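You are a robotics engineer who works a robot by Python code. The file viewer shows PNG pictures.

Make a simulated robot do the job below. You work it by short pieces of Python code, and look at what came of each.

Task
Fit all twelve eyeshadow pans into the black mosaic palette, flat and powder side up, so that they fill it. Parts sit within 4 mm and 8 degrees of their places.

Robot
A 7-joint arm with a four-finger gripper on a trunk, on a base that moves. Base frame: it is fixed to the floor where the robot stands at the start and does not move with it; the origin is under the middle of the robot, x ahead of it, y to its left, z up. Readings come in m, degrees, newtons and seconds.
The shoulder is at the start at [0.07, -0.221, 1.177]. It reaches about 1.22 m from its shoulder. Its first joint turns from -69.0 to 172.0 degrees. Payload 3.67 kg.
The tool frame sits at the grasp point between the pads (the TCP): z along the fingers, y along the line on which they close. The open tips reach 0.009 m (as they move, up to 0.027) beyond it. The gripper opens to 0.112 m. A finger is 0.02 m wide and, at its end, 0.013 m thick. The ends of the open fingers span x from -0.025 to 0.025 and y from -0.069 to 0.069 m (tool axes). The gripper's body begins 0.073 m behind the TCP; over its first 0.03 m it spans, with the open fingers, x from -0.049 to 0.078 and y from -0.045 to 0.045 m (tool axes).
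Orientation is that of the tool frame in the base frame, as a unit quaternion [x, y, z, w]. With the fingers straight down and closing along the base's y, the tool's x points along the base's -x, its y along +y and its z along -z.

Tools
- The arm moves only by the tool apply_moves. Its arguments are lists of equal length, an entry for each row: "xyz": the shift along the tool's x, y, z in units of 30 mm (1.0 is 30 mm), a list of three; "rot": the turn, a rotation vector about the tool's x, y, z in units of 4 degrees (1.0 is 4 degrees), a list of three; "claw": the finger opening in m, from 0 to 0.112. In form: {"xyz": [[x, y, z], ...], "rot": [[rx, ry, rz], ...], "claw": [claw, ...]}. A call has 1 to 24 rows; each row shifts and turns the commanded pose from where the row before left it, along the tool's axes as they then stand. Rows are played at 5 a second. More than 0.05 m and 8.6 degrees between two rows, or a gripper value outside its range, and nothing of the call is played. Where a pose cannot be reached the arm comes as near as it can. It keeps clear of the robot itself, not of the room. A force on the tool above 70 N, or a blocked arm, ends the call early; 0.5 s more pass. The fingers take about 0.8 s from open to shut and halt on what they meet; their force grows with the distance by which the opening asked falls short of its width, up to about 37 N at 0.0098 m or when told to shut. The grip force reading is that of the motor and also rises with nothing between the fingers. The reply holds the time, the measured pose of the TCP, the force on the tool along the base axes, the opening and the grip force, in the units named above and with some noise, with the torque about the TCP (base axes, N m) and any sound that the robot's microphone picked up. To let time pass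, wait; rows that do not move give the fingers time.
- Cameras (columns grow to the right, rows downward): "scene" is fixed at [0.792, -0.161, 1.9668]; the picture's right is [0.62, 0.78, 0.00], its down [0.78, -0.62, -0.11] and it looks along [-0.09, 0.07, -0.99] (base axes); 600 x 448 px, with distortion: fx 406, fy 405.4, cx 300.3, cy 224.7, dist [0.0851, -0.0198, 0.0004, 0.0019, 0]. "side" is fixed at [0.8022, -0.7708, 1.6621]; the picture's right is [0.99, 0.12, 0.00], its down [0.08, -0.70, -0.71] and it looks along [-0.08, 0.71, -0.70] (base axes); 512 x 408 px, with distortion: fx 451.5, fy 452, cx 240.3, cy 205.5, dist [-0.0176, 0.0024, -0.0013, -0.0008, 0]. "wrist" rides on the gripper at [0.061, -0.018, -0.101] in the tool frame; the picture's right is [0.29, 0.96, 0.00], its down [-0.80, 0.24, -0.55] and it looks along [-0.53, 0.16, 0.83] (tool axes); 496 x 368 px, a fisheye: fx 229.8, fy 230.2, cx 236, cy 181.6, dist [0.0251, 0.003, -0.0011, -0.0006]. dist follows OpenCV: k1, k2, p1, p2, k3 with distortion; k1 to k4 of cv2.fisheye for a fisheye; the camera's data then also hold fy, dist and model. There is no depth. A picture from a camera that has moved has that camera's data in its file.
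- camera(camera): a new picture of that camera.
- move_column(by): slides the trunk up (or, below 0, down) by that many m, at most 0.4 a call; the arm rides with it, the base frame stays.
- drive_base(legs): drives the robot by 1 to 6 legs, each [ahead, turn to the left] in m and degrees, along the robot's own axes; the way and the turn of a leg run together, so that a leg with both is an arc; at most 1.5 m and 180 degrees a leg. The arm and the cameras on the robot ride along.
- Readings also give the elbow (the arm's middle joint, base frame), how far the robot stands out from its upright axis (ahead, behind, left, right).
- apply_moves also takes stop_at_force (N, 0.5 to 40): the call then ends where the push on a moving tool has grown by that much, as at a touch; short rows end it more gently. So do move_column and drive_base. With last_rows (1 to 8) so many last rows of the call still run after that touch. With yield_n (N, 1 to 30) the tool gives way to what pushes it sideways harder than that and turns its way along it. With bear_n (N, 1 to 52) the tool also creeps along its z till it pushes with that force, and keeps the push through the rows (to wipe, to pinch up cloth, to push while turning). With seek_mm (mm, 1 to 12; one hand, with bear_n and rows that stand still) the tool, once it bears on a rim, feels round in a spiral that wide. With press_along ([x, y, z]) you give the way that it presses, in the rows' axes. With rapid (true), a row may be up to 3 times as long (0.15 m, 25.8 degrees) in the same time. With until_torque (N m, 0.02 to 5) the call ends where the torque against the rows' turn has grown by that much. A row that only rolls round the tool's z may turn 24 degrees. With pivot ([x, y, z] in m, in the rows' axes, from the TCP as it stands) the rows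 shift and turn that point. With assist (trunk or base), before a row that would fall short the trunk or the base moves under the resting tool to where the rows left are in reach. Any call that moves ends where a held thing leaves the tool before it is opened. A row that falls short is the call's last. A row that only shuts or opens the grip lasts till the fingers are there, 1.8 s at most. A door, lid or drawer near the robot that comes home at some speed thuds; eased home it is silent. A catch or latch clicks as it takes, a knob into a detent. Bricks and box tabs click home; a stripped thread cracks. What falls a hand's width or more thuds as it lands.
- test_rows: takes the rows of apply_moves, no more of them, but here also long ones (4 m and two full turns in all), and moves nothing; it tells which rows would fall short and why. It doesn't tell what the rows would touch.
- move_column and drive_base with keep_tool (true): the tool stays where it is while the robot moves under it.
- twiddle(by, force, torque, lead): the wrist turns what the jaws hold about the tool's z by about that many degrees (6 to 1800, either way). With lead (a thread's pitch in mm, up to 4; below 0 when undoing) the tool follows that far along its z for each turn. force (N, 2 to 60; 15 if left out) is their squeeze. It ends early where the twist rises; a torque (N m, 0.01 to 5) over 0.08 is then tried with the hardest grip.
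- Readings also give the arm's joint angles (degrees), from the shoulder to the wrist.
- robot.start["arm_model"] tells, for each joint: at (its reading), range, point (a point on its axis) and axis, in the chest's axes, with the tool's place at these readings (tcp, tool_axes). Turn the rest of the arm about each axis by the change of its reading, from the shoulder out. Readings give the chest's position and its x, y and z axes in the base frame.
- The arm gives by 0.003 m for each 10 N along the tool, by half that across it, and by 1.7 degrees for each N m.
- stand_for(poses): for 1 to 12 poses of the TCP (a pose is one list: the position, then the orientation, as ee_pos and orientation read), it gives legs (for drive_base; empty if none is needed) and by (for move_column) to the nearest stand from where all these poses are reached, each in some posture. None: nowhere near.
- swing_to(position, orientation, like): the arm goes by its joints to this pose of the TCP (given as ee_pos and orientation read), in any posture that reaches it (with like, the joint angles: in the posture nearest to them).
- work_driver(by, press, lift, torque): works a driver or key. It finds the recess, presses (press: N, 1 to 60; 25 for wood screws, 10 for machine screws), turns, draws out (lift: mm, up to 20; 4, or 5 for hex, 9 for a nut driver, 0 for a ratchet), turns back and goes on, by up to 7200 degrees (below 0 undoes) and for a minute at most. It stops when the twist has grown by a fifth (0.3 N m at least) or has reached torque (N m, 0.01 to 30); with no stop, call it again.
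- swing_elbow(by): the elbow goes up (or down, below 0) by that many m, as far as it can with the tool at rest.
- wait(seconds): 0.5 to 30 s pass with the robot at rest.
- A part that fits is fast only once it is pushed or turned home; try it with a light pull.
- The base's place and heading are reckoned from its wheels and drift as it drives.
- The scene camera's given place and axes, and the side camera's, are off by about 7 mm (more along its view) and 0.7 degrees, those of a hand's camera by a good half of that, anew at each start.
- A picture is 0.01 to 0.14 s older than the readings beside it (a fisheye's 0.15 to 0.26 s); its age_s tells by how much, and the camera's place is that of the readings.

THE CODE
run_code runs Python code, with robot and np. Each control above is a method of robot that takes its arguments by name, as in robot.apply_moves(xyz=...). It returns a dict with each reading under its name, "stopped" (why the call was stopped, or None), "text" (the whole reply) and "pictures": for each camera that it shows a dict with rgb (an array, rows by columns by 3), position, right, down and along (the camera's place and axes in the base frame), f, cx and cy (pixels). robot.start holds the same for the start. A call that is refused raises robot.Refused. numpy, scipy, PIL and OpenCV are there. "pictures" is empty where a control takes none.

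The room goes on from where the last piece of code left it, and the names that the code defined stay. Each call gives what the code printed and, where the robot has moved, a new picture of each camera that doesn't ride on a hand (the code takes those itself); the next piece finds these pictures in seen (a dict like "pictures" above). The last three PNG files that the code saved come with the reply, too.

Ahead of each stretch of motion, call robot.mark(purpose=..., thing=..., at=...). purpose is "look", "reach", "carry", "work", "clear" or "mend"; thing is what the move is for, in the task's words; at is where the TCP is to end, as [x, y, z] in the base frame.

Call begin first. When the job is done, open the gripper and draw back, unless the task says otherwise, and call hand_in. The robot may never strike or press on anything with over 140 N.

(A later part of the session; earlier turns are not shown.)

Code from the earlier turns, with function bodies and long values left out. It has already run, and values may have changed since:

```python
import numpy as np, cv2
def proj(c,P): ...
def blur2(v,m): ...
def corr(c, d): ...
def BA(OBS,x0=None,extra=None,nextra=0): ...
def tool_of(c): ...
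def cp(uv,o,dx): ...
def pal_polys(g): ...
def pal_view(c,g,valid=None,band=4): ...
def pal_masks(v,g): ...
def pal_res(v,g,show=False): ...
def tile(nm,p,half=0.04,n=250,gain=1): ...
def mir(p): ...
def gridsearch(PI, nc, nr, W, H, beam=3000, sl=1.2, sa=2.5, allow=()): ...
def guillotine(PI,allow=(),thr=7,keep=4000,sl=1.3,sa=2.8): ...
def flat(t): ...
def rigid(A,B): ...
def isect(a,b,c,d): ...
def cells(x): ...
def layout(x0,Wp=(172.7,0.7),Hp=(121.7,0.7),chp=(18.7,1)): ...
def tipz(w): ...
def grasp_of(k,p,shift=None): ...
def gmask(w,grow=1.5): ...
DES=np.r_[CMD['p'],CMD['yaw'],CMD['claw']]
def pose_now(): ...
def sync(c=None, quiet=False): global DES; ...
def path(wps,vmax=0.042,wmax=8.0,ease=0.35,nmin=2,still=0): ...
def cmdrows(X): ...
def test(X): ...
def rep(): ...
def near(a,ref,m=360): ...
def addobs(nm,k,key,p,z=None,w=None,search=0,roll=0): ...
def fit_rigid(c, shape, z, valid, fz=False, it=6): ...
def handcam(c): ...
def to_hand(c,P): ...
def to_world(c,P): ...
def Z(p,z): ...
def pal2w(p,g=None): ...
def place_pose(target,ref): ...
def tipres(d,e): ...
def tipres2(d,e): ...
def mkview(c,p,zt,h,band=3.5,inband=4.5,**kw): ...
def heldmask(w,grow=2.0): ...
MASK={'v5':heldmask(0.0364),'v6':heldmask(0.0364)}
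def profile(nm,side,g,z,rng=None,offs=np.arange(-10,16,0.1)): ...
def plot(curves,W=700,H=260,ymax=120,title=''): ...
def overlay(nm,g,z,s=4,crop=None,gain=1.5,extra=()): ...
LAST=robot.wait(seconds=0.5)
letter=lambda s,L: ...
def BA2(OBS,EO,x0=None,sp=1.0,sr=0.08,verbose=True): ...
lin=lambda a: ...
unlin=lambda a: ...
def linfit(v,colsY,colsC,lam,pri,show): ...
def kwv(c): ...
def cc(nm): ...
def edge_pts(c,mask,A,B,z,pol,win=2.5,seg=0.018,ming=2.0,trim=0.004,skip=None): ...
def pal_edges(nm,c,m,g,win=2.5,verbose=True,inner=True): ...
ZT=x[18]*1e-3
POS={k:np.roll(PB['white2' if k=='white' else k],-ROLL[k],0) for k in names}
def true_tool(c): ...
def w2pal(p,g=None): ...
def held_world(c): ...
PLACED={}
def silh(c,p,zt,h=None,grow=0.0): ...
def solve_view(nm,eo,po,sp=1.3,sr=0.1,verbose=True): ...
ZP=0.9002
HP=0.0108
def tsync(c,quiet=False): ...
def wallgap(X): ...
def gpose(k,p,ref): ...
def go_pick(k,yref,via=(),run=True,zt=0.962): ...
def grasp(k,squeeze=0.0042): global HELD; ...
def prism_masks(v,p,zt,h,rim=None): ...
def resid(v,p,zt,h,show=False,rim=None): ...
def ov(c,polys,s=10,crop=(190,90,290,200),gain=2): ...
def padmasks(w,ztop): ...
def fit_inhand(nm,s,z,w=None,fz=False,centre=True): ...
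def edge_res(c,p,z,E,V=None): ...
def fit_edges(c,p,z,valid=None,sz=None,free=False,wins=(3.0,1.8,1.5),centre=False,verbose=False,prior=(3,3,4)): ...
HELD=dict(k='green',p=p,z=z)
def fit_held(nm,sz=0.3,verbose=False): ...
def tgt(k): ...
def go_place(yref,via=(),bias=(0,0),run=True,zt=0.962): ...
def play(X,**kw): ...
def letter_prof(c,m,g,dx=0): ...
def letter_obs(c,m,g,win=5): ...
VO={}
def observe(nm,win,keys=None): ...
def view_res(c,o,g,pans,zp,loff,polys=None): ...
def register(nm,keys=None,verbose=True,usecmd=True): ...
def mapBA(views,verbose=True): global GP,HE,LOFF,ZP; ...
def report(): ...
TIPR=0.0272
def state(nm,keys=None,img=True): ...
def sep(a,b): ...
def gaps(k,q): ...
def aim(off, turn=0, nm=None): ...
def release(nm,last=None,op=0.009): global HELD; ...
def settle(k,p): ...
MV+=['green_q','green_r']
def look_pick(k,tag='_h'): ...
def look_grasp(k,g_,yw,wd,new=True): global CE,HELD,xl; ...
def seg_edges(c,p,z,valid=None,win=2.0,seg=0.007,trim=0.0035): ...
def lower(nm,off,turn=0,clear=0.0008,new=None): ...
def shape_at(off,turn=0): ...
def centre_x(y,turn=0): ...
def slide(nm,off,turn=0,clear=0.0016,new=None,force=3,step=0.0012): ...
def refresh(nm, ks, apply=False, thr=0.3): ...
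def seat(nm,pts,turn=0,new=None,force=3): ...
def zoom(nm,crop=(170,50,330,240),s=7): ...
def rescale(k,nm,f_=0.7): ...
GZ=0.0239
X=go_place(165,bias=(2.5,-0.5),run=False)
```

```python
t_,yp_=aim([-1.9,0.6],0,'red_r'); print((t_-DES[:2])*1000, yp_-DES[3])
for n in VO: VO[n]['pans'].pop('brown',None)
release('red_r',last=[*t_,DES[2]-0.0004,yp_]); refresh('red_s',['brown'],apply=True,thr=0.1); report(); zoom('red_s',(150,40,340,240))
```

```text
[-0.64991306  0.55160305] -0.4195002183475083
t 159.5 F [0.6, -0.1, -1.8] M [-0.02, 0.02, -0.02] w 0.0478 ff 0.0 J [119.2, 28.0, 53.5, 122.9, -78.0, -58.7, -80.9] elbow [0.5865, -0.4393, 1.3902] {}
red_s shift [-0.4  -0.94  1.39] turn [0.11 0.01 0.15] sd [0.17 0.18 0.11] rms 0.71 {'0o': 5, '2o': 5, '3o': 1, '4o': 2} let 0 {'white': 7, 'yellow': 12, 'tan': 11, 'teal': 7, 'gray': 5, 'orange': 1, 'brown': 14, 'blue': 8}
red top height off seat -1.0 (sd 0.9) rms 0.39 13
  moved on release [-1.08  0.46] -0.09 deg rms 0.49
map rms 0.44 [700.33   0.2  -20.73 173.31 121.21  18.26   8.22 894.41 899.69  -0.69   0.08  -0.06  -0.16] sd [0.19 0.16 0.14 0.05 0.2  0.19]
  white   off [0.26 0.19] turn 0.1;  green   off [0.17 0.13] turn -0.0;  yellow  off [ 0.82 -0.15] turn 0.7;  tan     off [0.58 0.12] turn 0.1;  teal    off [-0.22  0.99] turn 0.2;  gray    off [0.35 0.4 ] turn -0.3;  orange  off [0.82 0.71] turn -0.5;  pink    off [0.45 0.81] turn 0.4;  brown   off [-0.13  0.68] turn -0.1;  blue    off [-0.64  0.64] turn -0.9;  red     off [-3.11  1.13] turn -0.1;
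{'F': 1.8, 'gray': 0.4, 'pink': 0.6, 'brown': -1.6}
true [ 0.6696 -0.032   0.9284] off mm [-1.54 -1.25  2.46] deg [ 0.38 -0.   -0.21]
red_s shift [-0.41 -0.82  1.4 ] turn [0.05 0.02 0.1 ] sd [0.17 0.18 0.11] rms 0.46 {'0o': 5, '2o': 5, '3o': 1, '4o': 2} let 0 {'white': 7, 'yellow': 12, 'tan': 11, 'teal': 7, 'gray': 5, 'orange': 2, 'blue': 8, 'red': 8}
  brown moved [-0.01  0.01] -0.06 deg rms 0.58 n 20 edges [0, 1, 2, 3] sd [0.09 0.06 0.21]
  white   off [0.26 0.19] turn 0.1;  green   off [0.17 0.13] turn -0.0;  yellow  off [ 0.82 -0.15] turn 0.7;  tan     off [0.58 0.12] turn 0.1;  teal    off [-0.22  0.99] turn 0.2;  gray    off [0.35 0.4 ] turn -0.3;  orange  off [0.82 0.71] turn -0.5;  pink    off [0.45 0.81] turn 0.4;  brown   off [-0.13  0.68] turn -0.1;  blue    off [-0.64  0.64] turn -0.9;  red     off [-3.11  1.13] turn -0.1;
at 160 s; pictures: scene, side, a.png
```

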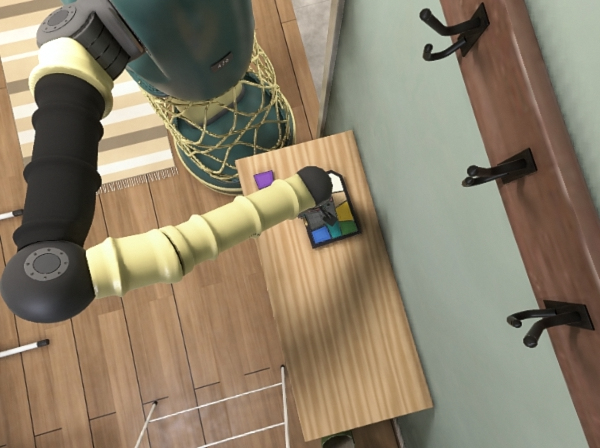

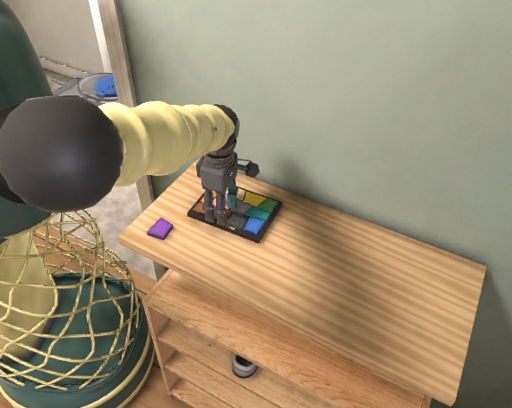

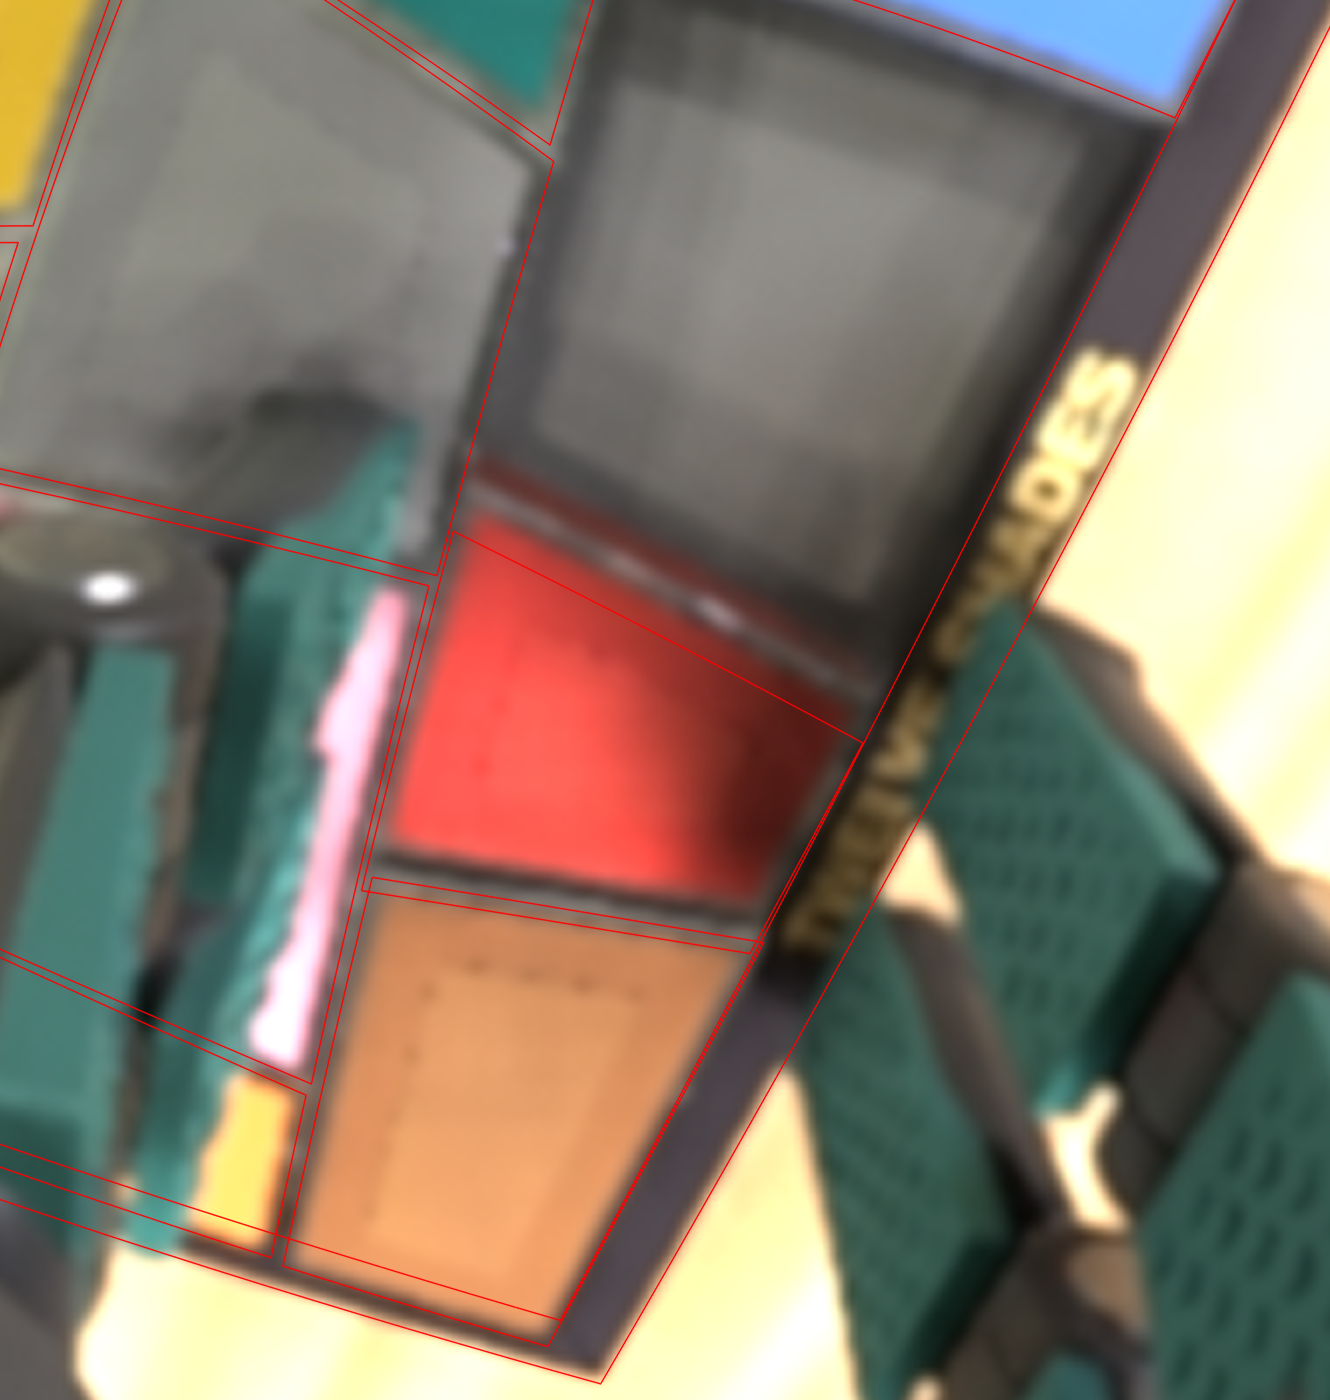

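```python
nm='red_s'; register(nm,[k for k in PLACED if k!='red']); c=cc(nm)
p0=pal2w(w2pal(PLACED['red'])+[3.8,-0.3])
q,z_,E,e,sd=fit_edges(c,p0,ZP,MASK[nm],sz=3.0,verbose=True); print('height',(z_-ZP)*1000,sd)
q,z_,E,e,sd=fit_edges(c,q,ZP,MASK[nm],verbose=True); PLACED['red']=q; observe(nm,2); mapBA(MV); report(); print(gaps('red',w2pal(PLACED['red']))); tsync(cc(nm)); zoom(nm,(150,40,340,240))
```

```text
red_s shift [-0.36 -0.79  1.42] turn [0.04 0.04 0.11] sd [0.17 0.18 0.11] rms 0.48 {'0o': 5, '2o': 5, '3o': 1} let 0 {'white': 7, 'yellow': 12, 'tan': 11, 'teal': 7, 'gray': 5, 'orange': 2, 'brown': 14, 'blue': 8}
  edge 0 0.1(0.2) 0.1(0.2) 0.0(0.2) -0.0(0.3)
  edge 1 -0.2(0.2) -0.2(0.2) -0.0(0.2) 0.1(0.2)
  edge 2 0.5(0.5) 0.6(0.4)
  edge 3 0.2(0.4) -0.1(0.3) -0.1(0.3) -0.2(0.3)
height -1.2611992312790976 [0.24298288 0.08943257 0.40814971 0.53817835]
  edge 0 -0.0(0.2) 0.0(0.2) -0.0(0.2) -0.0(0.3)
  edge 1 -0.3(0.2) -0.3(0.2) -0.2(0.2) -0.0(0.2)
  edge 2 0.0(0.5) 0.4(0.4)
  edge 3 -0.1(0.4) -0.3(0.3) -0.3(0.3) -0.4(0.3)
map rms 0.44 [700.32   0.21 -20.73 173.32 121.22  18.26   8.22 894.41 899.69  -0.69   0.08  -0.07  -0.16] sd [0.19 0.16 0.14 0.05 0.2  0.19]
  white   off [0.26 0.19] turn 0.1;  green   off [0.17 0.13] turn -0.0;  yellow  off [ 0.82 -0.15] turn 0.7;  tan     off [0.58 0.12] turn 0.1;  teal    off [-0.23  0.98] turn 0.2;  gray    off [0.35 0.4 ] turn -0.3;  orange  off [0.82 0.71] turn -0.5;  pink    off [0.45 0.81] turn 0.4;  brown   off [-0.18  0.67] turn -0.1;  blue    off [-0.64  0.64] turn -0.8;  red     off [0.83 1.47] turn -0.3;
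{'F': 2.1, 'gray': 0.4, 'pink': 0.6, 'brown': 2.5}
true [ 0.6696 -0.032   0.9284] off mm [-1.57 -1.25  2.48] deg [ 0.39  0.01 -0.21]
at 160 s; pictures: a.png
```

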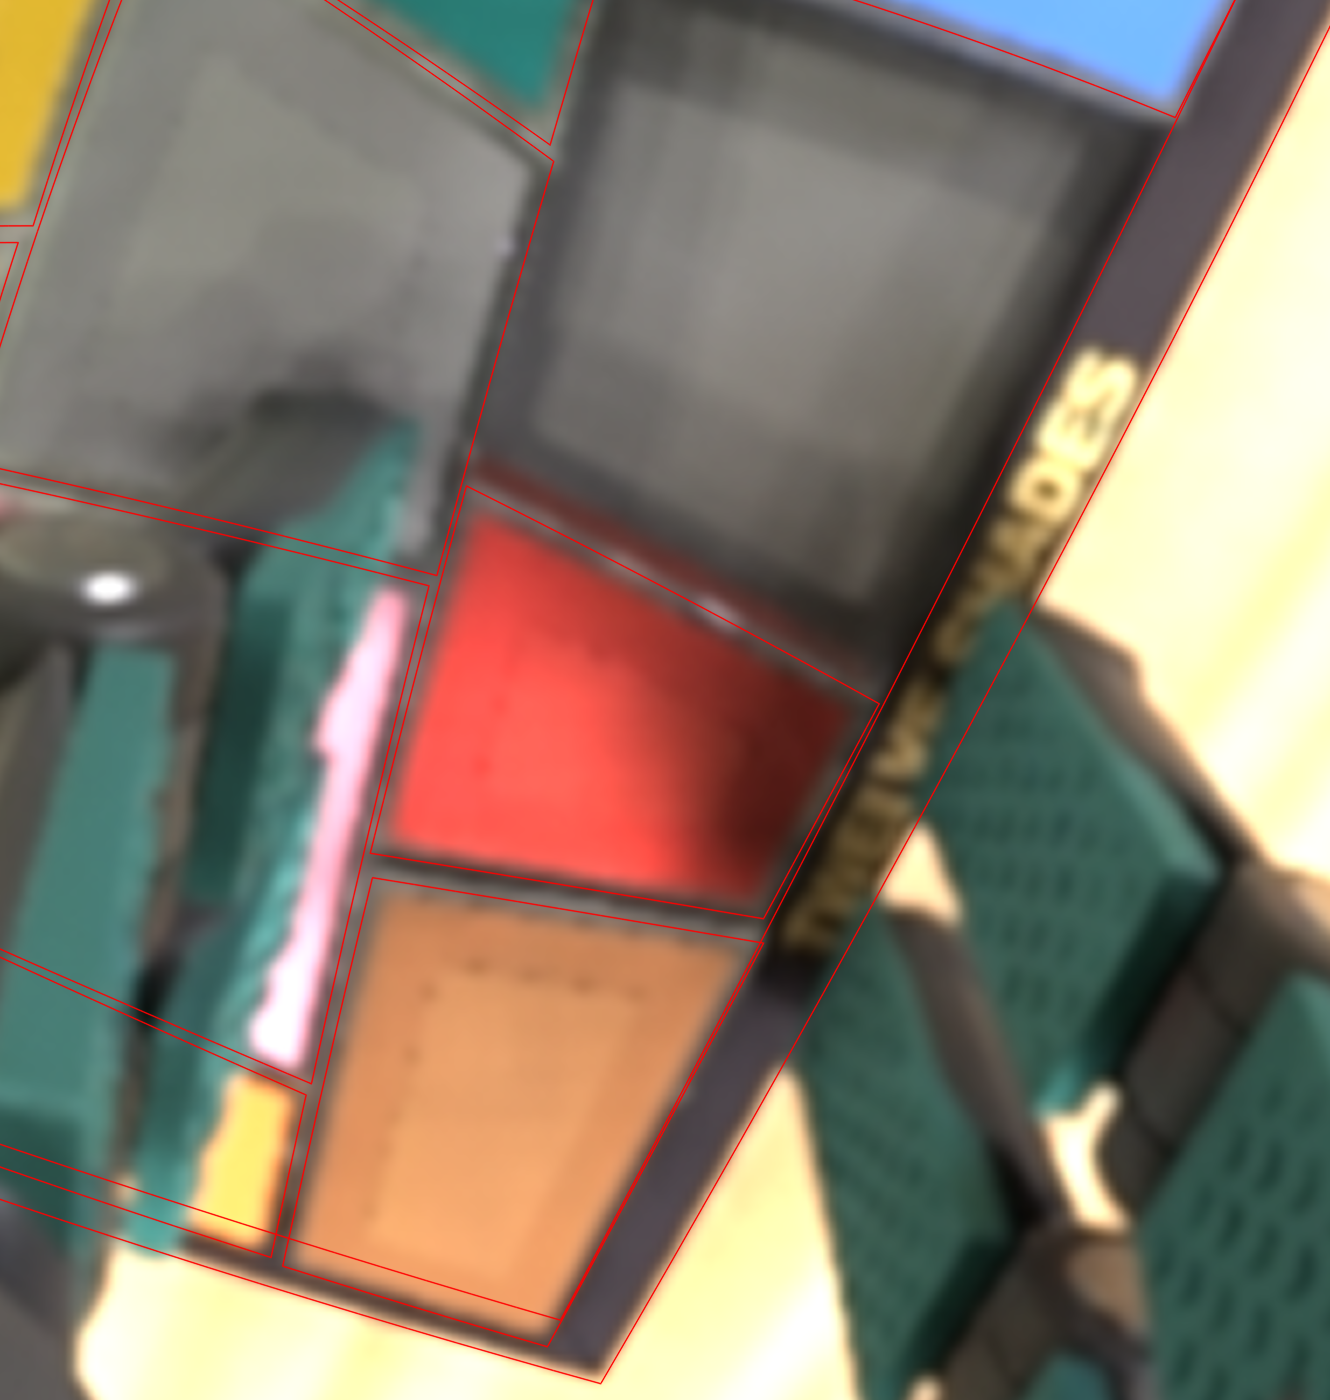

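```python
X=go_pick('purple',67,run=False); print(X.round(3))
g_,yw,wd=gpose('purple',POS['purple'],67); print(test(np.vstack([X,[*g_,ZT+GZ,yw,X[-1,4]]])))
```

```text
purple rows 15 yaw 164 -> 67 wall 0.121 every row is in reach
[[  0.667  -0.033   0.944 161.291   0.048]
 [  0.657  -0.037   0.953 153.497   0.048]
 [  0.647  -0.041   0.96  145.702   0.048]
 [  0.635  -0.046   0.964 137.907   0.053]
 [  0.624  -0.051   0.966 130.112   0.053]
 [  0.612  -0.055   0.967 122.317   0.056]
 [  0.601  -0.06    0.968 114.522   0.056]
 [  0.59   -0.064   0.967 106.727   0.056]
 [  0.58   -0.068   0.964  98.932   0.056]
 [  0.569  -0.073   0.96   91.137   0.056]
 [  0.558  -0.077   0.954  83.343   0.056]
 [  0.547  -0.081   0.946  75.548   0.056]
 [  0.539  -0.084   0.94   69.701   0.056]
 [  0.536  -0.086   0.936  66.973   0.056]
 [  0.536  -0.086   0.936  66.973   0.056]]
every row is in reach
at 160 s; pictures: scene, side
```

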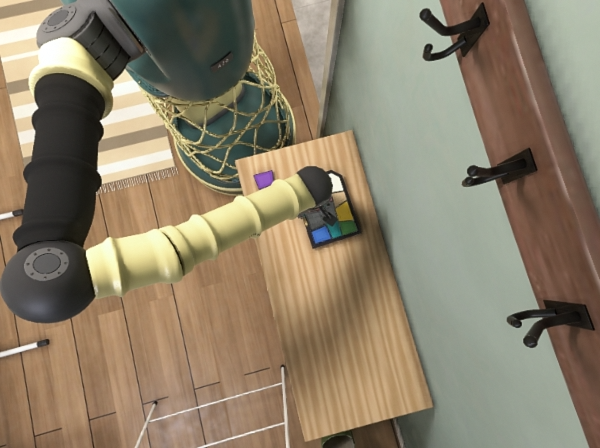

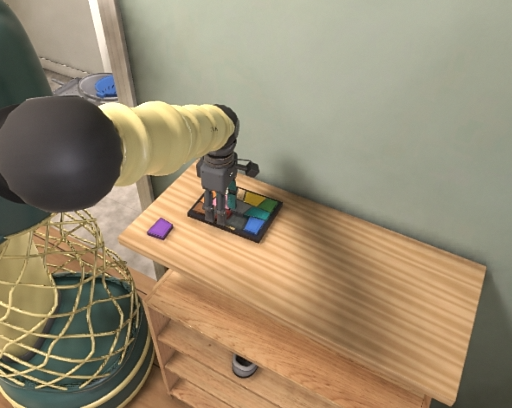

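```python
go_pick('purple',67)
nm='purple_h'; c_old=cc(nm); uv=proj(c_old,Z(POS['purple'],ZT))
```

```text
purple rows 15 yaw 164 -> 67 wall 0.121 every row is in reach
t 162.9 F [0.2, 0.3, -0.1] M [-0.01, 0.01, -0.01] w 0.0571 ff 0.1 J [132.9, 27.9, 42.0, 141.9, -81.6, -47.2, 27.8] elbow [0.5269, -0.4424, 1.4778] {}
height: by command -1.9, by size 0.3, used -0.4 mm | moved [-0.1 -2.8] 0.0 rms 0.28 20
seen  [44.  38.8 53.4 43.3] [ 91.  102.4  83.5  83.1]
slot  [44.  39.4 53.6 43.5] [ 91.6 102.1  83.2  83.1]
true [ 0.5352 -0.0865  0.9365] off mm [-2.06 -1.92  2.67] deg [ 0.2  -0.2  -0.24]
at 163 s; pictures: scene, side, a.png
```

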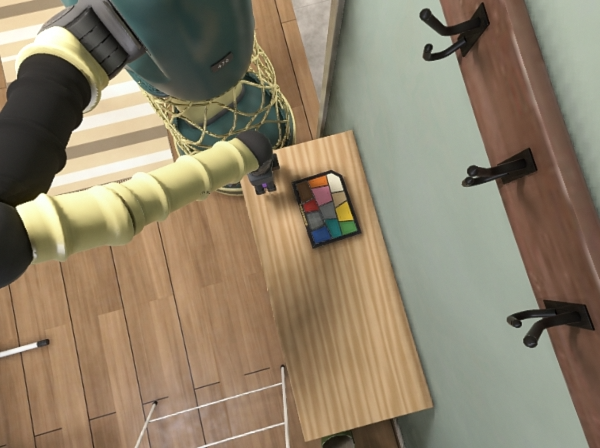

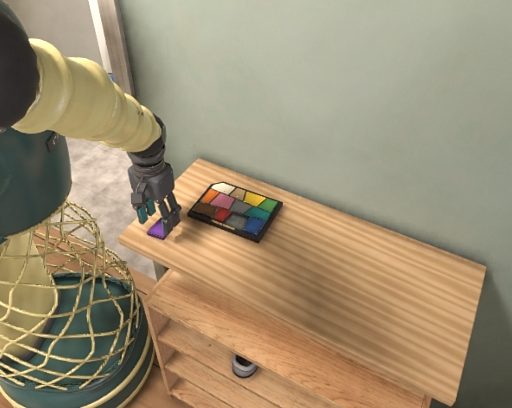

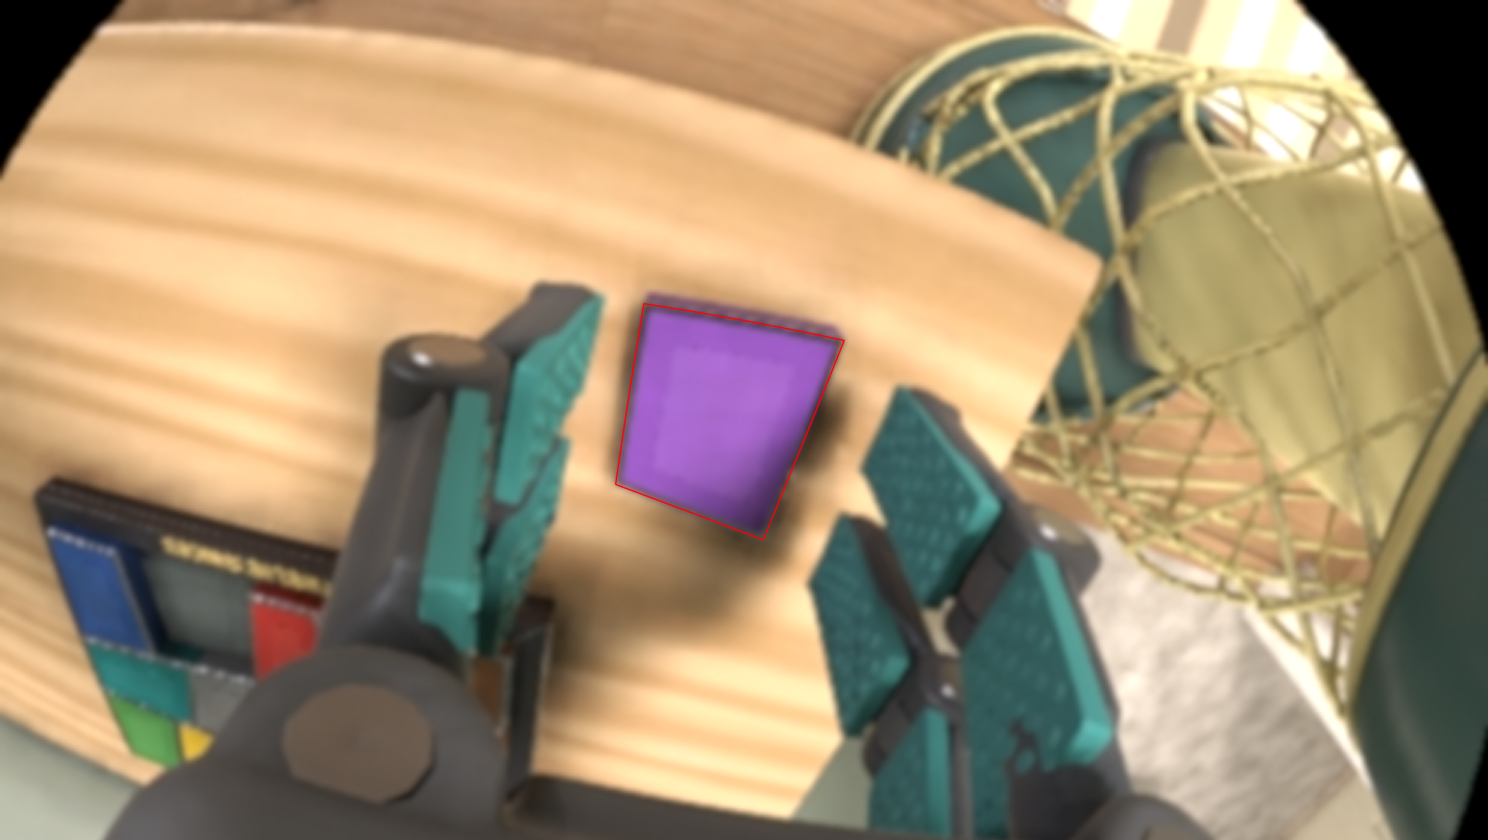

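```python
GZ=0.0234
grasp('purple'); print(TIPR+HELD['z'], LAST['finger_force']); X=go_place(159,bias=(0,-11),run=False); print(np.c_[w2pal(X[:,:2]),(X[:,2]+HELD['z']-HP-ZP)*1000].round(1))
for y_ in (-12,-10,-6,0,0.8): print(y_,centre_x(y_), gaps('purple',shape_at([centre_x(y_)[1],y_])))
```

```text
t 164.9 F [-0.8, 0.3, 0.6] M [0.02, -0.01, 0.04] w 0.0437 ff 15.2 J [130.9, 27.1, 40.5, 141.6, -85.1, -45.9, 30.1] elbow [0.5344, -0.4368, 1.4694] {}
width seen 43.0 read 43.7
held: moved mm [-0.18 -0.85] deg -0.76 top -24.0 rms 0.40 sd [0.13 0.06 0.23 0.32] 19
depth 3.2 y [-22.1 -18.2  20.4  21.1]
layout rms 0.35 [173.38 121.13  18.07   0.65   0.81  86.84  76.61  32.32  48.45  58.33  84.53 142.97  53.27  95.59 132.97  30.45  75.08 125.35  24.57  78.99 115.17  51.25
  87.75 132.81  58.65  83.07 138.19]
0.0032195109036095293 15.2
purple rows 14 yaw 66 -> 160 wall 0.13 every row is in reach
[[-31.7 -77.8  -0.9]
 [-18.4 -69.7  14.6]
 [ -5.4 -61.7  23.5]
 [  7.6 -53.8  29.1]
 [ 20.5 -45.9  32.7]
 [ 33.4 -38.   34.4]
 [ 46.4 -30.   34.3]
 [ 59.3 -22.1  33.1]
 [ 72.2 -14.3  30.5]
 [ 85.1  -6.3  26. ]
 [ 98.3   1.7  19.4]
 [108.3   7.9  12.7]
 [112.9  10.7   5.5]
 [112.9  10.7   5.5]]
-12 (np.float64(2.011910616049556), np.float64(3.552713678800501e-15)) {'F': -11.1, 'blue': 2.1, 'red': 2.0}
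-10 (np.float64(1.7691627364867812), np.float64(3.552713678800501e-15)) {'F': -9.1, 'blue': 1.8, 'red': 1.8}
-6 (np.float64(1.2836669773612328), np.float64(3.552713678800501e-15)) {'F': -5.1, 'blue': 1.4, 'red': 1.3}
0 (np.float64(0.5784383670072851), np.float64(0.1000000000000032)) {'F': 0.9, 'teal': 2.3, 'gray': 1.7, 'blue': 0.6, 'red': 0.7}
0.8 (np.float64(0.48474317236939024), np.float64(0.1000000000000032)) {'F': 1.7, 'teal': 1.5, 'gray': 0.9, 'blue': 0.5, 'red': 0.6}
at 165 s; pictures: scene, side, b.png
```

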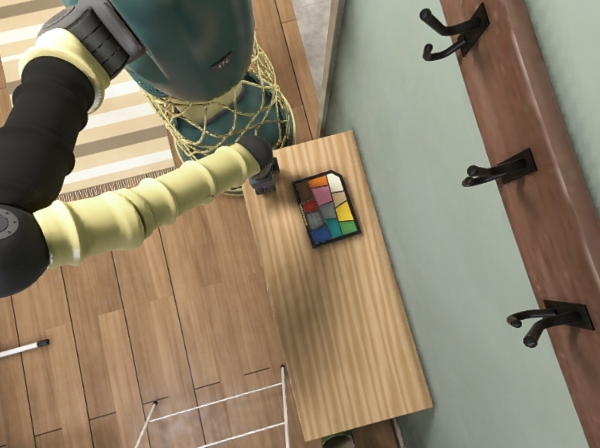

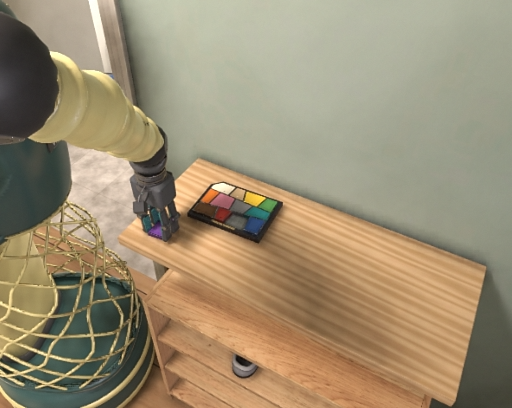

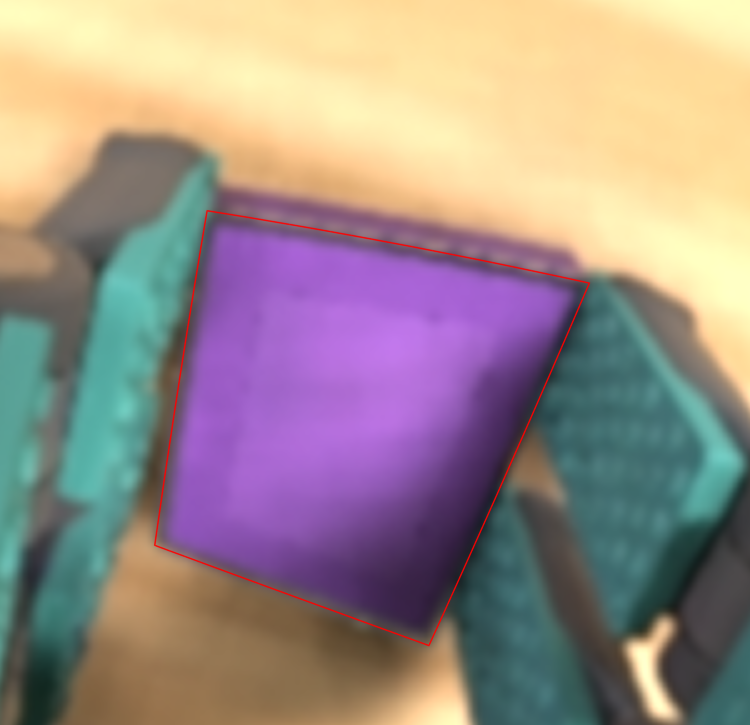

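```python
go_place(159,bias=(0,-14)); state('purple_p'); zoom('purple_p',(150,20,340,240),6)
```

```text
purple rows 14 yaw 66 -> 160 wall 0.133 every row is in reach
t 168.1 F [-0.4, 0.2, -0.9] M [-0.01, -0.01, -0.01] w 0.0437 ff 15.3 J [119.7, 30.4, 53.0, 119.3, -75.7, -60.6, -83.0] elbow [0.5752, -0.4609, 1.3874] {}
held: moved mm [-0.07  0.07] deg -0.16 top -23.8 rms 0.59 sd [0.13 0.07 0.28 0.22] 19
purple_p shift [-0.33  0.11  1.09] turn [0.02 0.01 0.14] sd [0.21 0.2  0.17] rms 0.57 {'0o': 5, '2o': 7} let 1 {'white': 2, 'green': 11, 'yellow': 14, 'tan': 6, 'teal': 11, 'gray': 2, 'brown': 10, 'blue': 11, 'red': 4}
true [ 0.7071 -0.0577  0.94  ] off mm [-1.13 -1.01  2.74] deg [ 0.07 -0.06 -0.08]
purple off [  0.69 -12.84] turn -0.24 bottom over floor 16.6 tips over pans 13.1 gaps {'F': -12.1, 'blue': 1.6, 'red': 2.8}
at 168 s; pictures: scene, side, a.png
```

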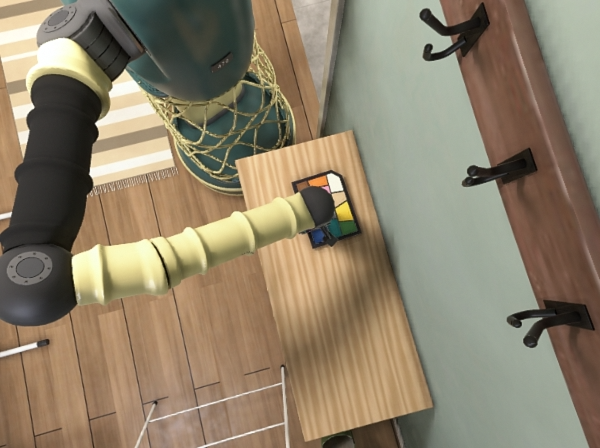

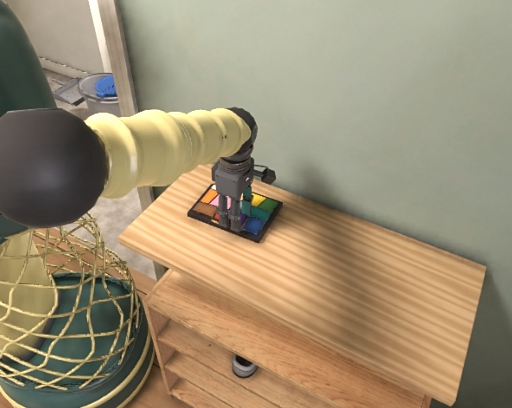

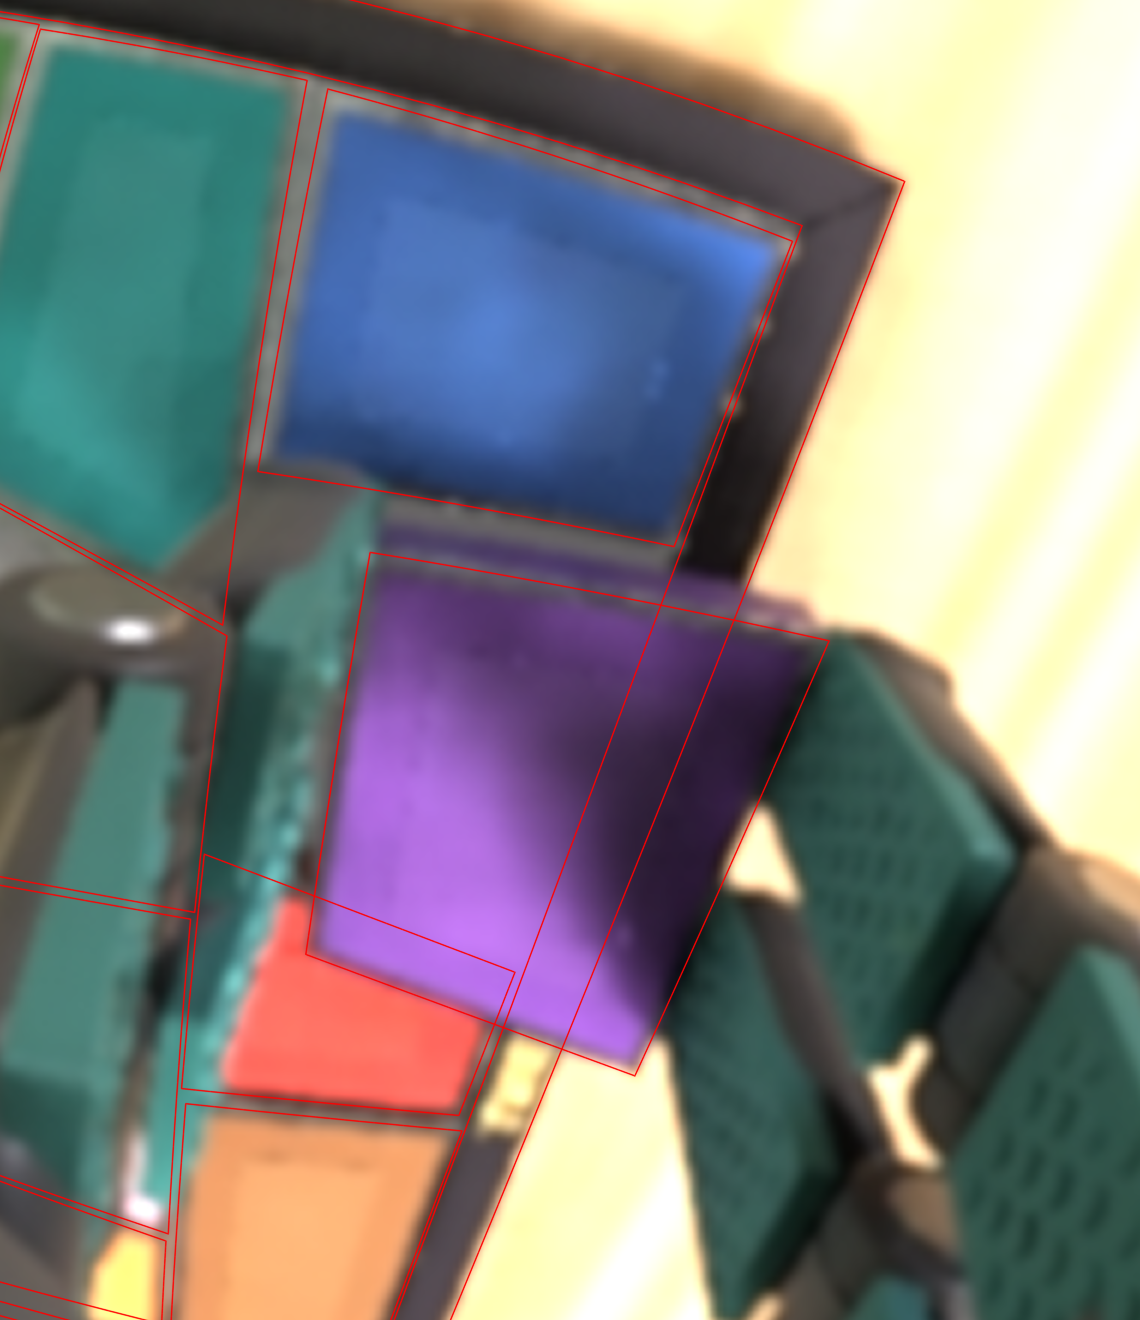

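```python
MV.append('purple_p'); lower('purple_p',[0.0,-12.8],0,clear=0.0047); zoom('purple_q',(150,20,340,240),6)
```

```text
t 169.6 F [0.5, 0.3, 0.5] M [-0.01, 0.03, 0.0] w 0.0437 ff 14.8 J [119.3, 30.0, 52.5, 119.3, -76.4, -59.9, -82.5] elbow [0.5794, -0.4575, 1.3831] {}
held: moved mm [0.   0.01] deg 0.14 top -23.7 rms 0.57 sd [0.13 0.07 0.28 0.22] 19
purple_q shift [-0.51 -2.26  2.83] turn [0.1  0.02 0.07] sd [0.18 0.19 0.15] rms 0.56 {'0o': 5, '2o': 7} let 1 {'white': 2, 'green': 11, 'yellow': 14, 'tan': 6, 'teal': 11, 'gray': 1, 'brown': 9, 'blue': 11, 'red': 4}
true [ 0.7054 -0.0573  0.9319] off mm [-2.21 -0.94  3.06] deg [ 0.03 -0.02 -0.4 ]
purple off [ -1.01 -13.13] turn -0.18 bottom over floor 8.6 tips over pans 5.0 gaps {'F': -12.3, 'blue': 3.3, 'red': 1.2}
at 170 s; pictures: scene, side, a.png
```

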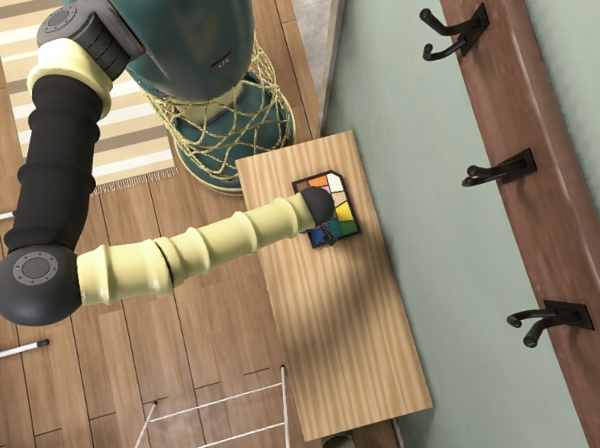

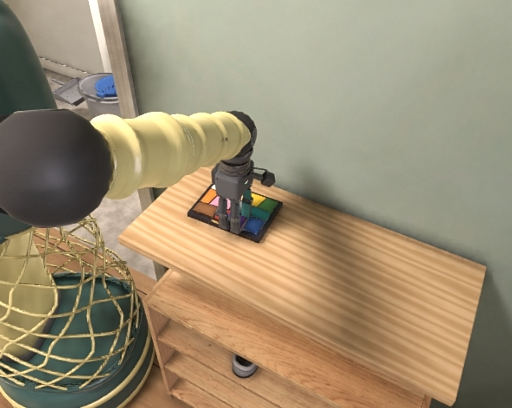

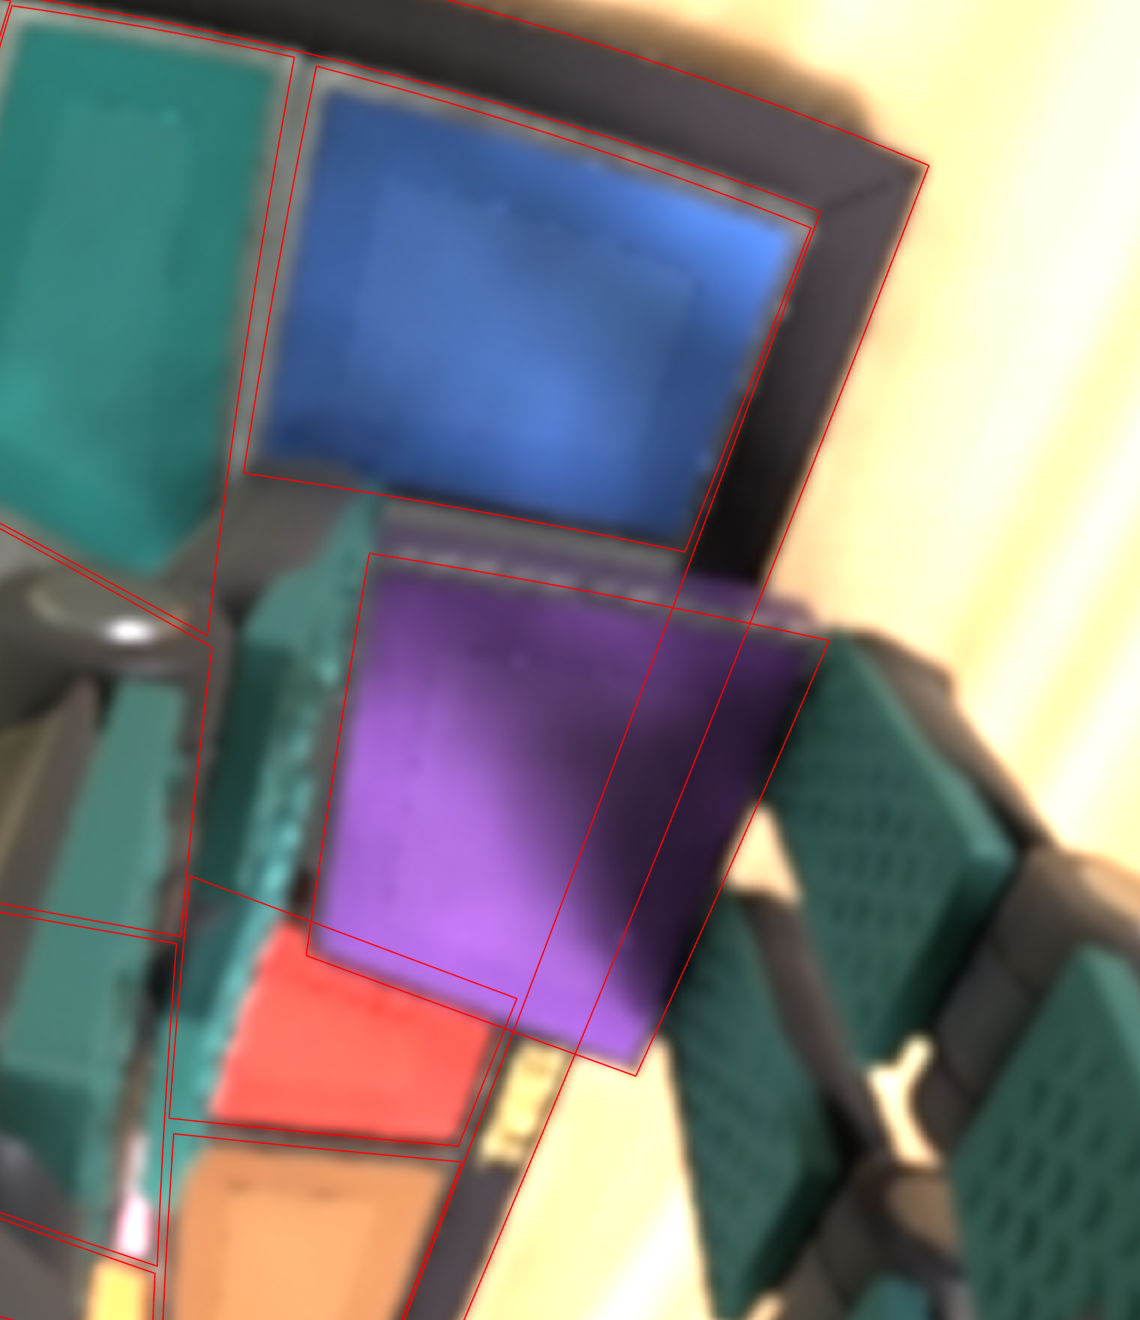

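```python
MV.append('purple_q')
seat('purple_q',[(-0.8,-11.5,4.9),(-0.6,-8.8,4.8),(-0.5,-6,4.7),(-0.4,-3.4,4.6),(-0.4,-1.2,4.5),(-0.4,0.4,4.4),(-0.4,1.2,4.0),(-0.4,1.2,3.0),(-0.4,1.1,2.1)]); zoom('purple_r',(150,20,340,240),6); refresh('purple_r',['red','blue'])
```

```text
t 172.1 F [-0.2, -0.6, -1.1] M [0.01, 0.01, -0.07] w 0.0437 ff 15.0 J [118.2, 28.8, 53.3, 118.0, -76.3, -60.1, -82.6] elbow [0.5853, -0.446, 1.3779] {}
held: moved mm [ 0.04 -0.03] deg 0.10 top -23.8 rms 0.45 sd [0.12 0.07 0.29 0.23] 18
purple_r shift [-1.42 -1.77  0.92] turn [ 0.07 -0.06  0.05] sd [0.19 0.19 0.14] rms 0.72 {'0o': 5, '2o': 6} let 1 {'green': 11, 'yellow': 11, 'tan': 4, 'teal': 10, 'orange': 2, 'pink': 4, 'brown': 12, 'blue': 9, 'red': 6}
true [ 0.7109 -0.0442  0.9283] off mm [-2.37 -0.89  2.37] deg [ 0.14 -0.02 -0.09]
purple off [-0.57  1.16] turn 0.41 bottom over floor 4.8 tips over pans 1.4 gaps {'F': 2.0, 'teal': 0.9, 'gray': 0.5, 'blue': 1.0, 'red': -0.3}
purple_r shift [-1.27 -1.71  0.94] turn [ 0.06 -0.03  0.08] sd [0.19 0.2  0.15] rms 0.57 {'0o': 5, '1i': 2, '2o': 6} let 1 {'green': 11, 'yellow': 11, 'tan': 4, 'teal': 10, 'orange': 2, 'pink': 4, 'brown': 12}
  red moved [-0.14  0.11] 0.88 deg rms 0.48 n 10 edges [0, 1, 2] sd [0.1  0.08 0.46]
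  blue moved [0.74 0.08] 1.26 deg rms 0.46 n 12 edges [0, 2, 3] sd [0.07 0.06 0.3 ]
at 172 s; pictures: scene, side, a.png
```

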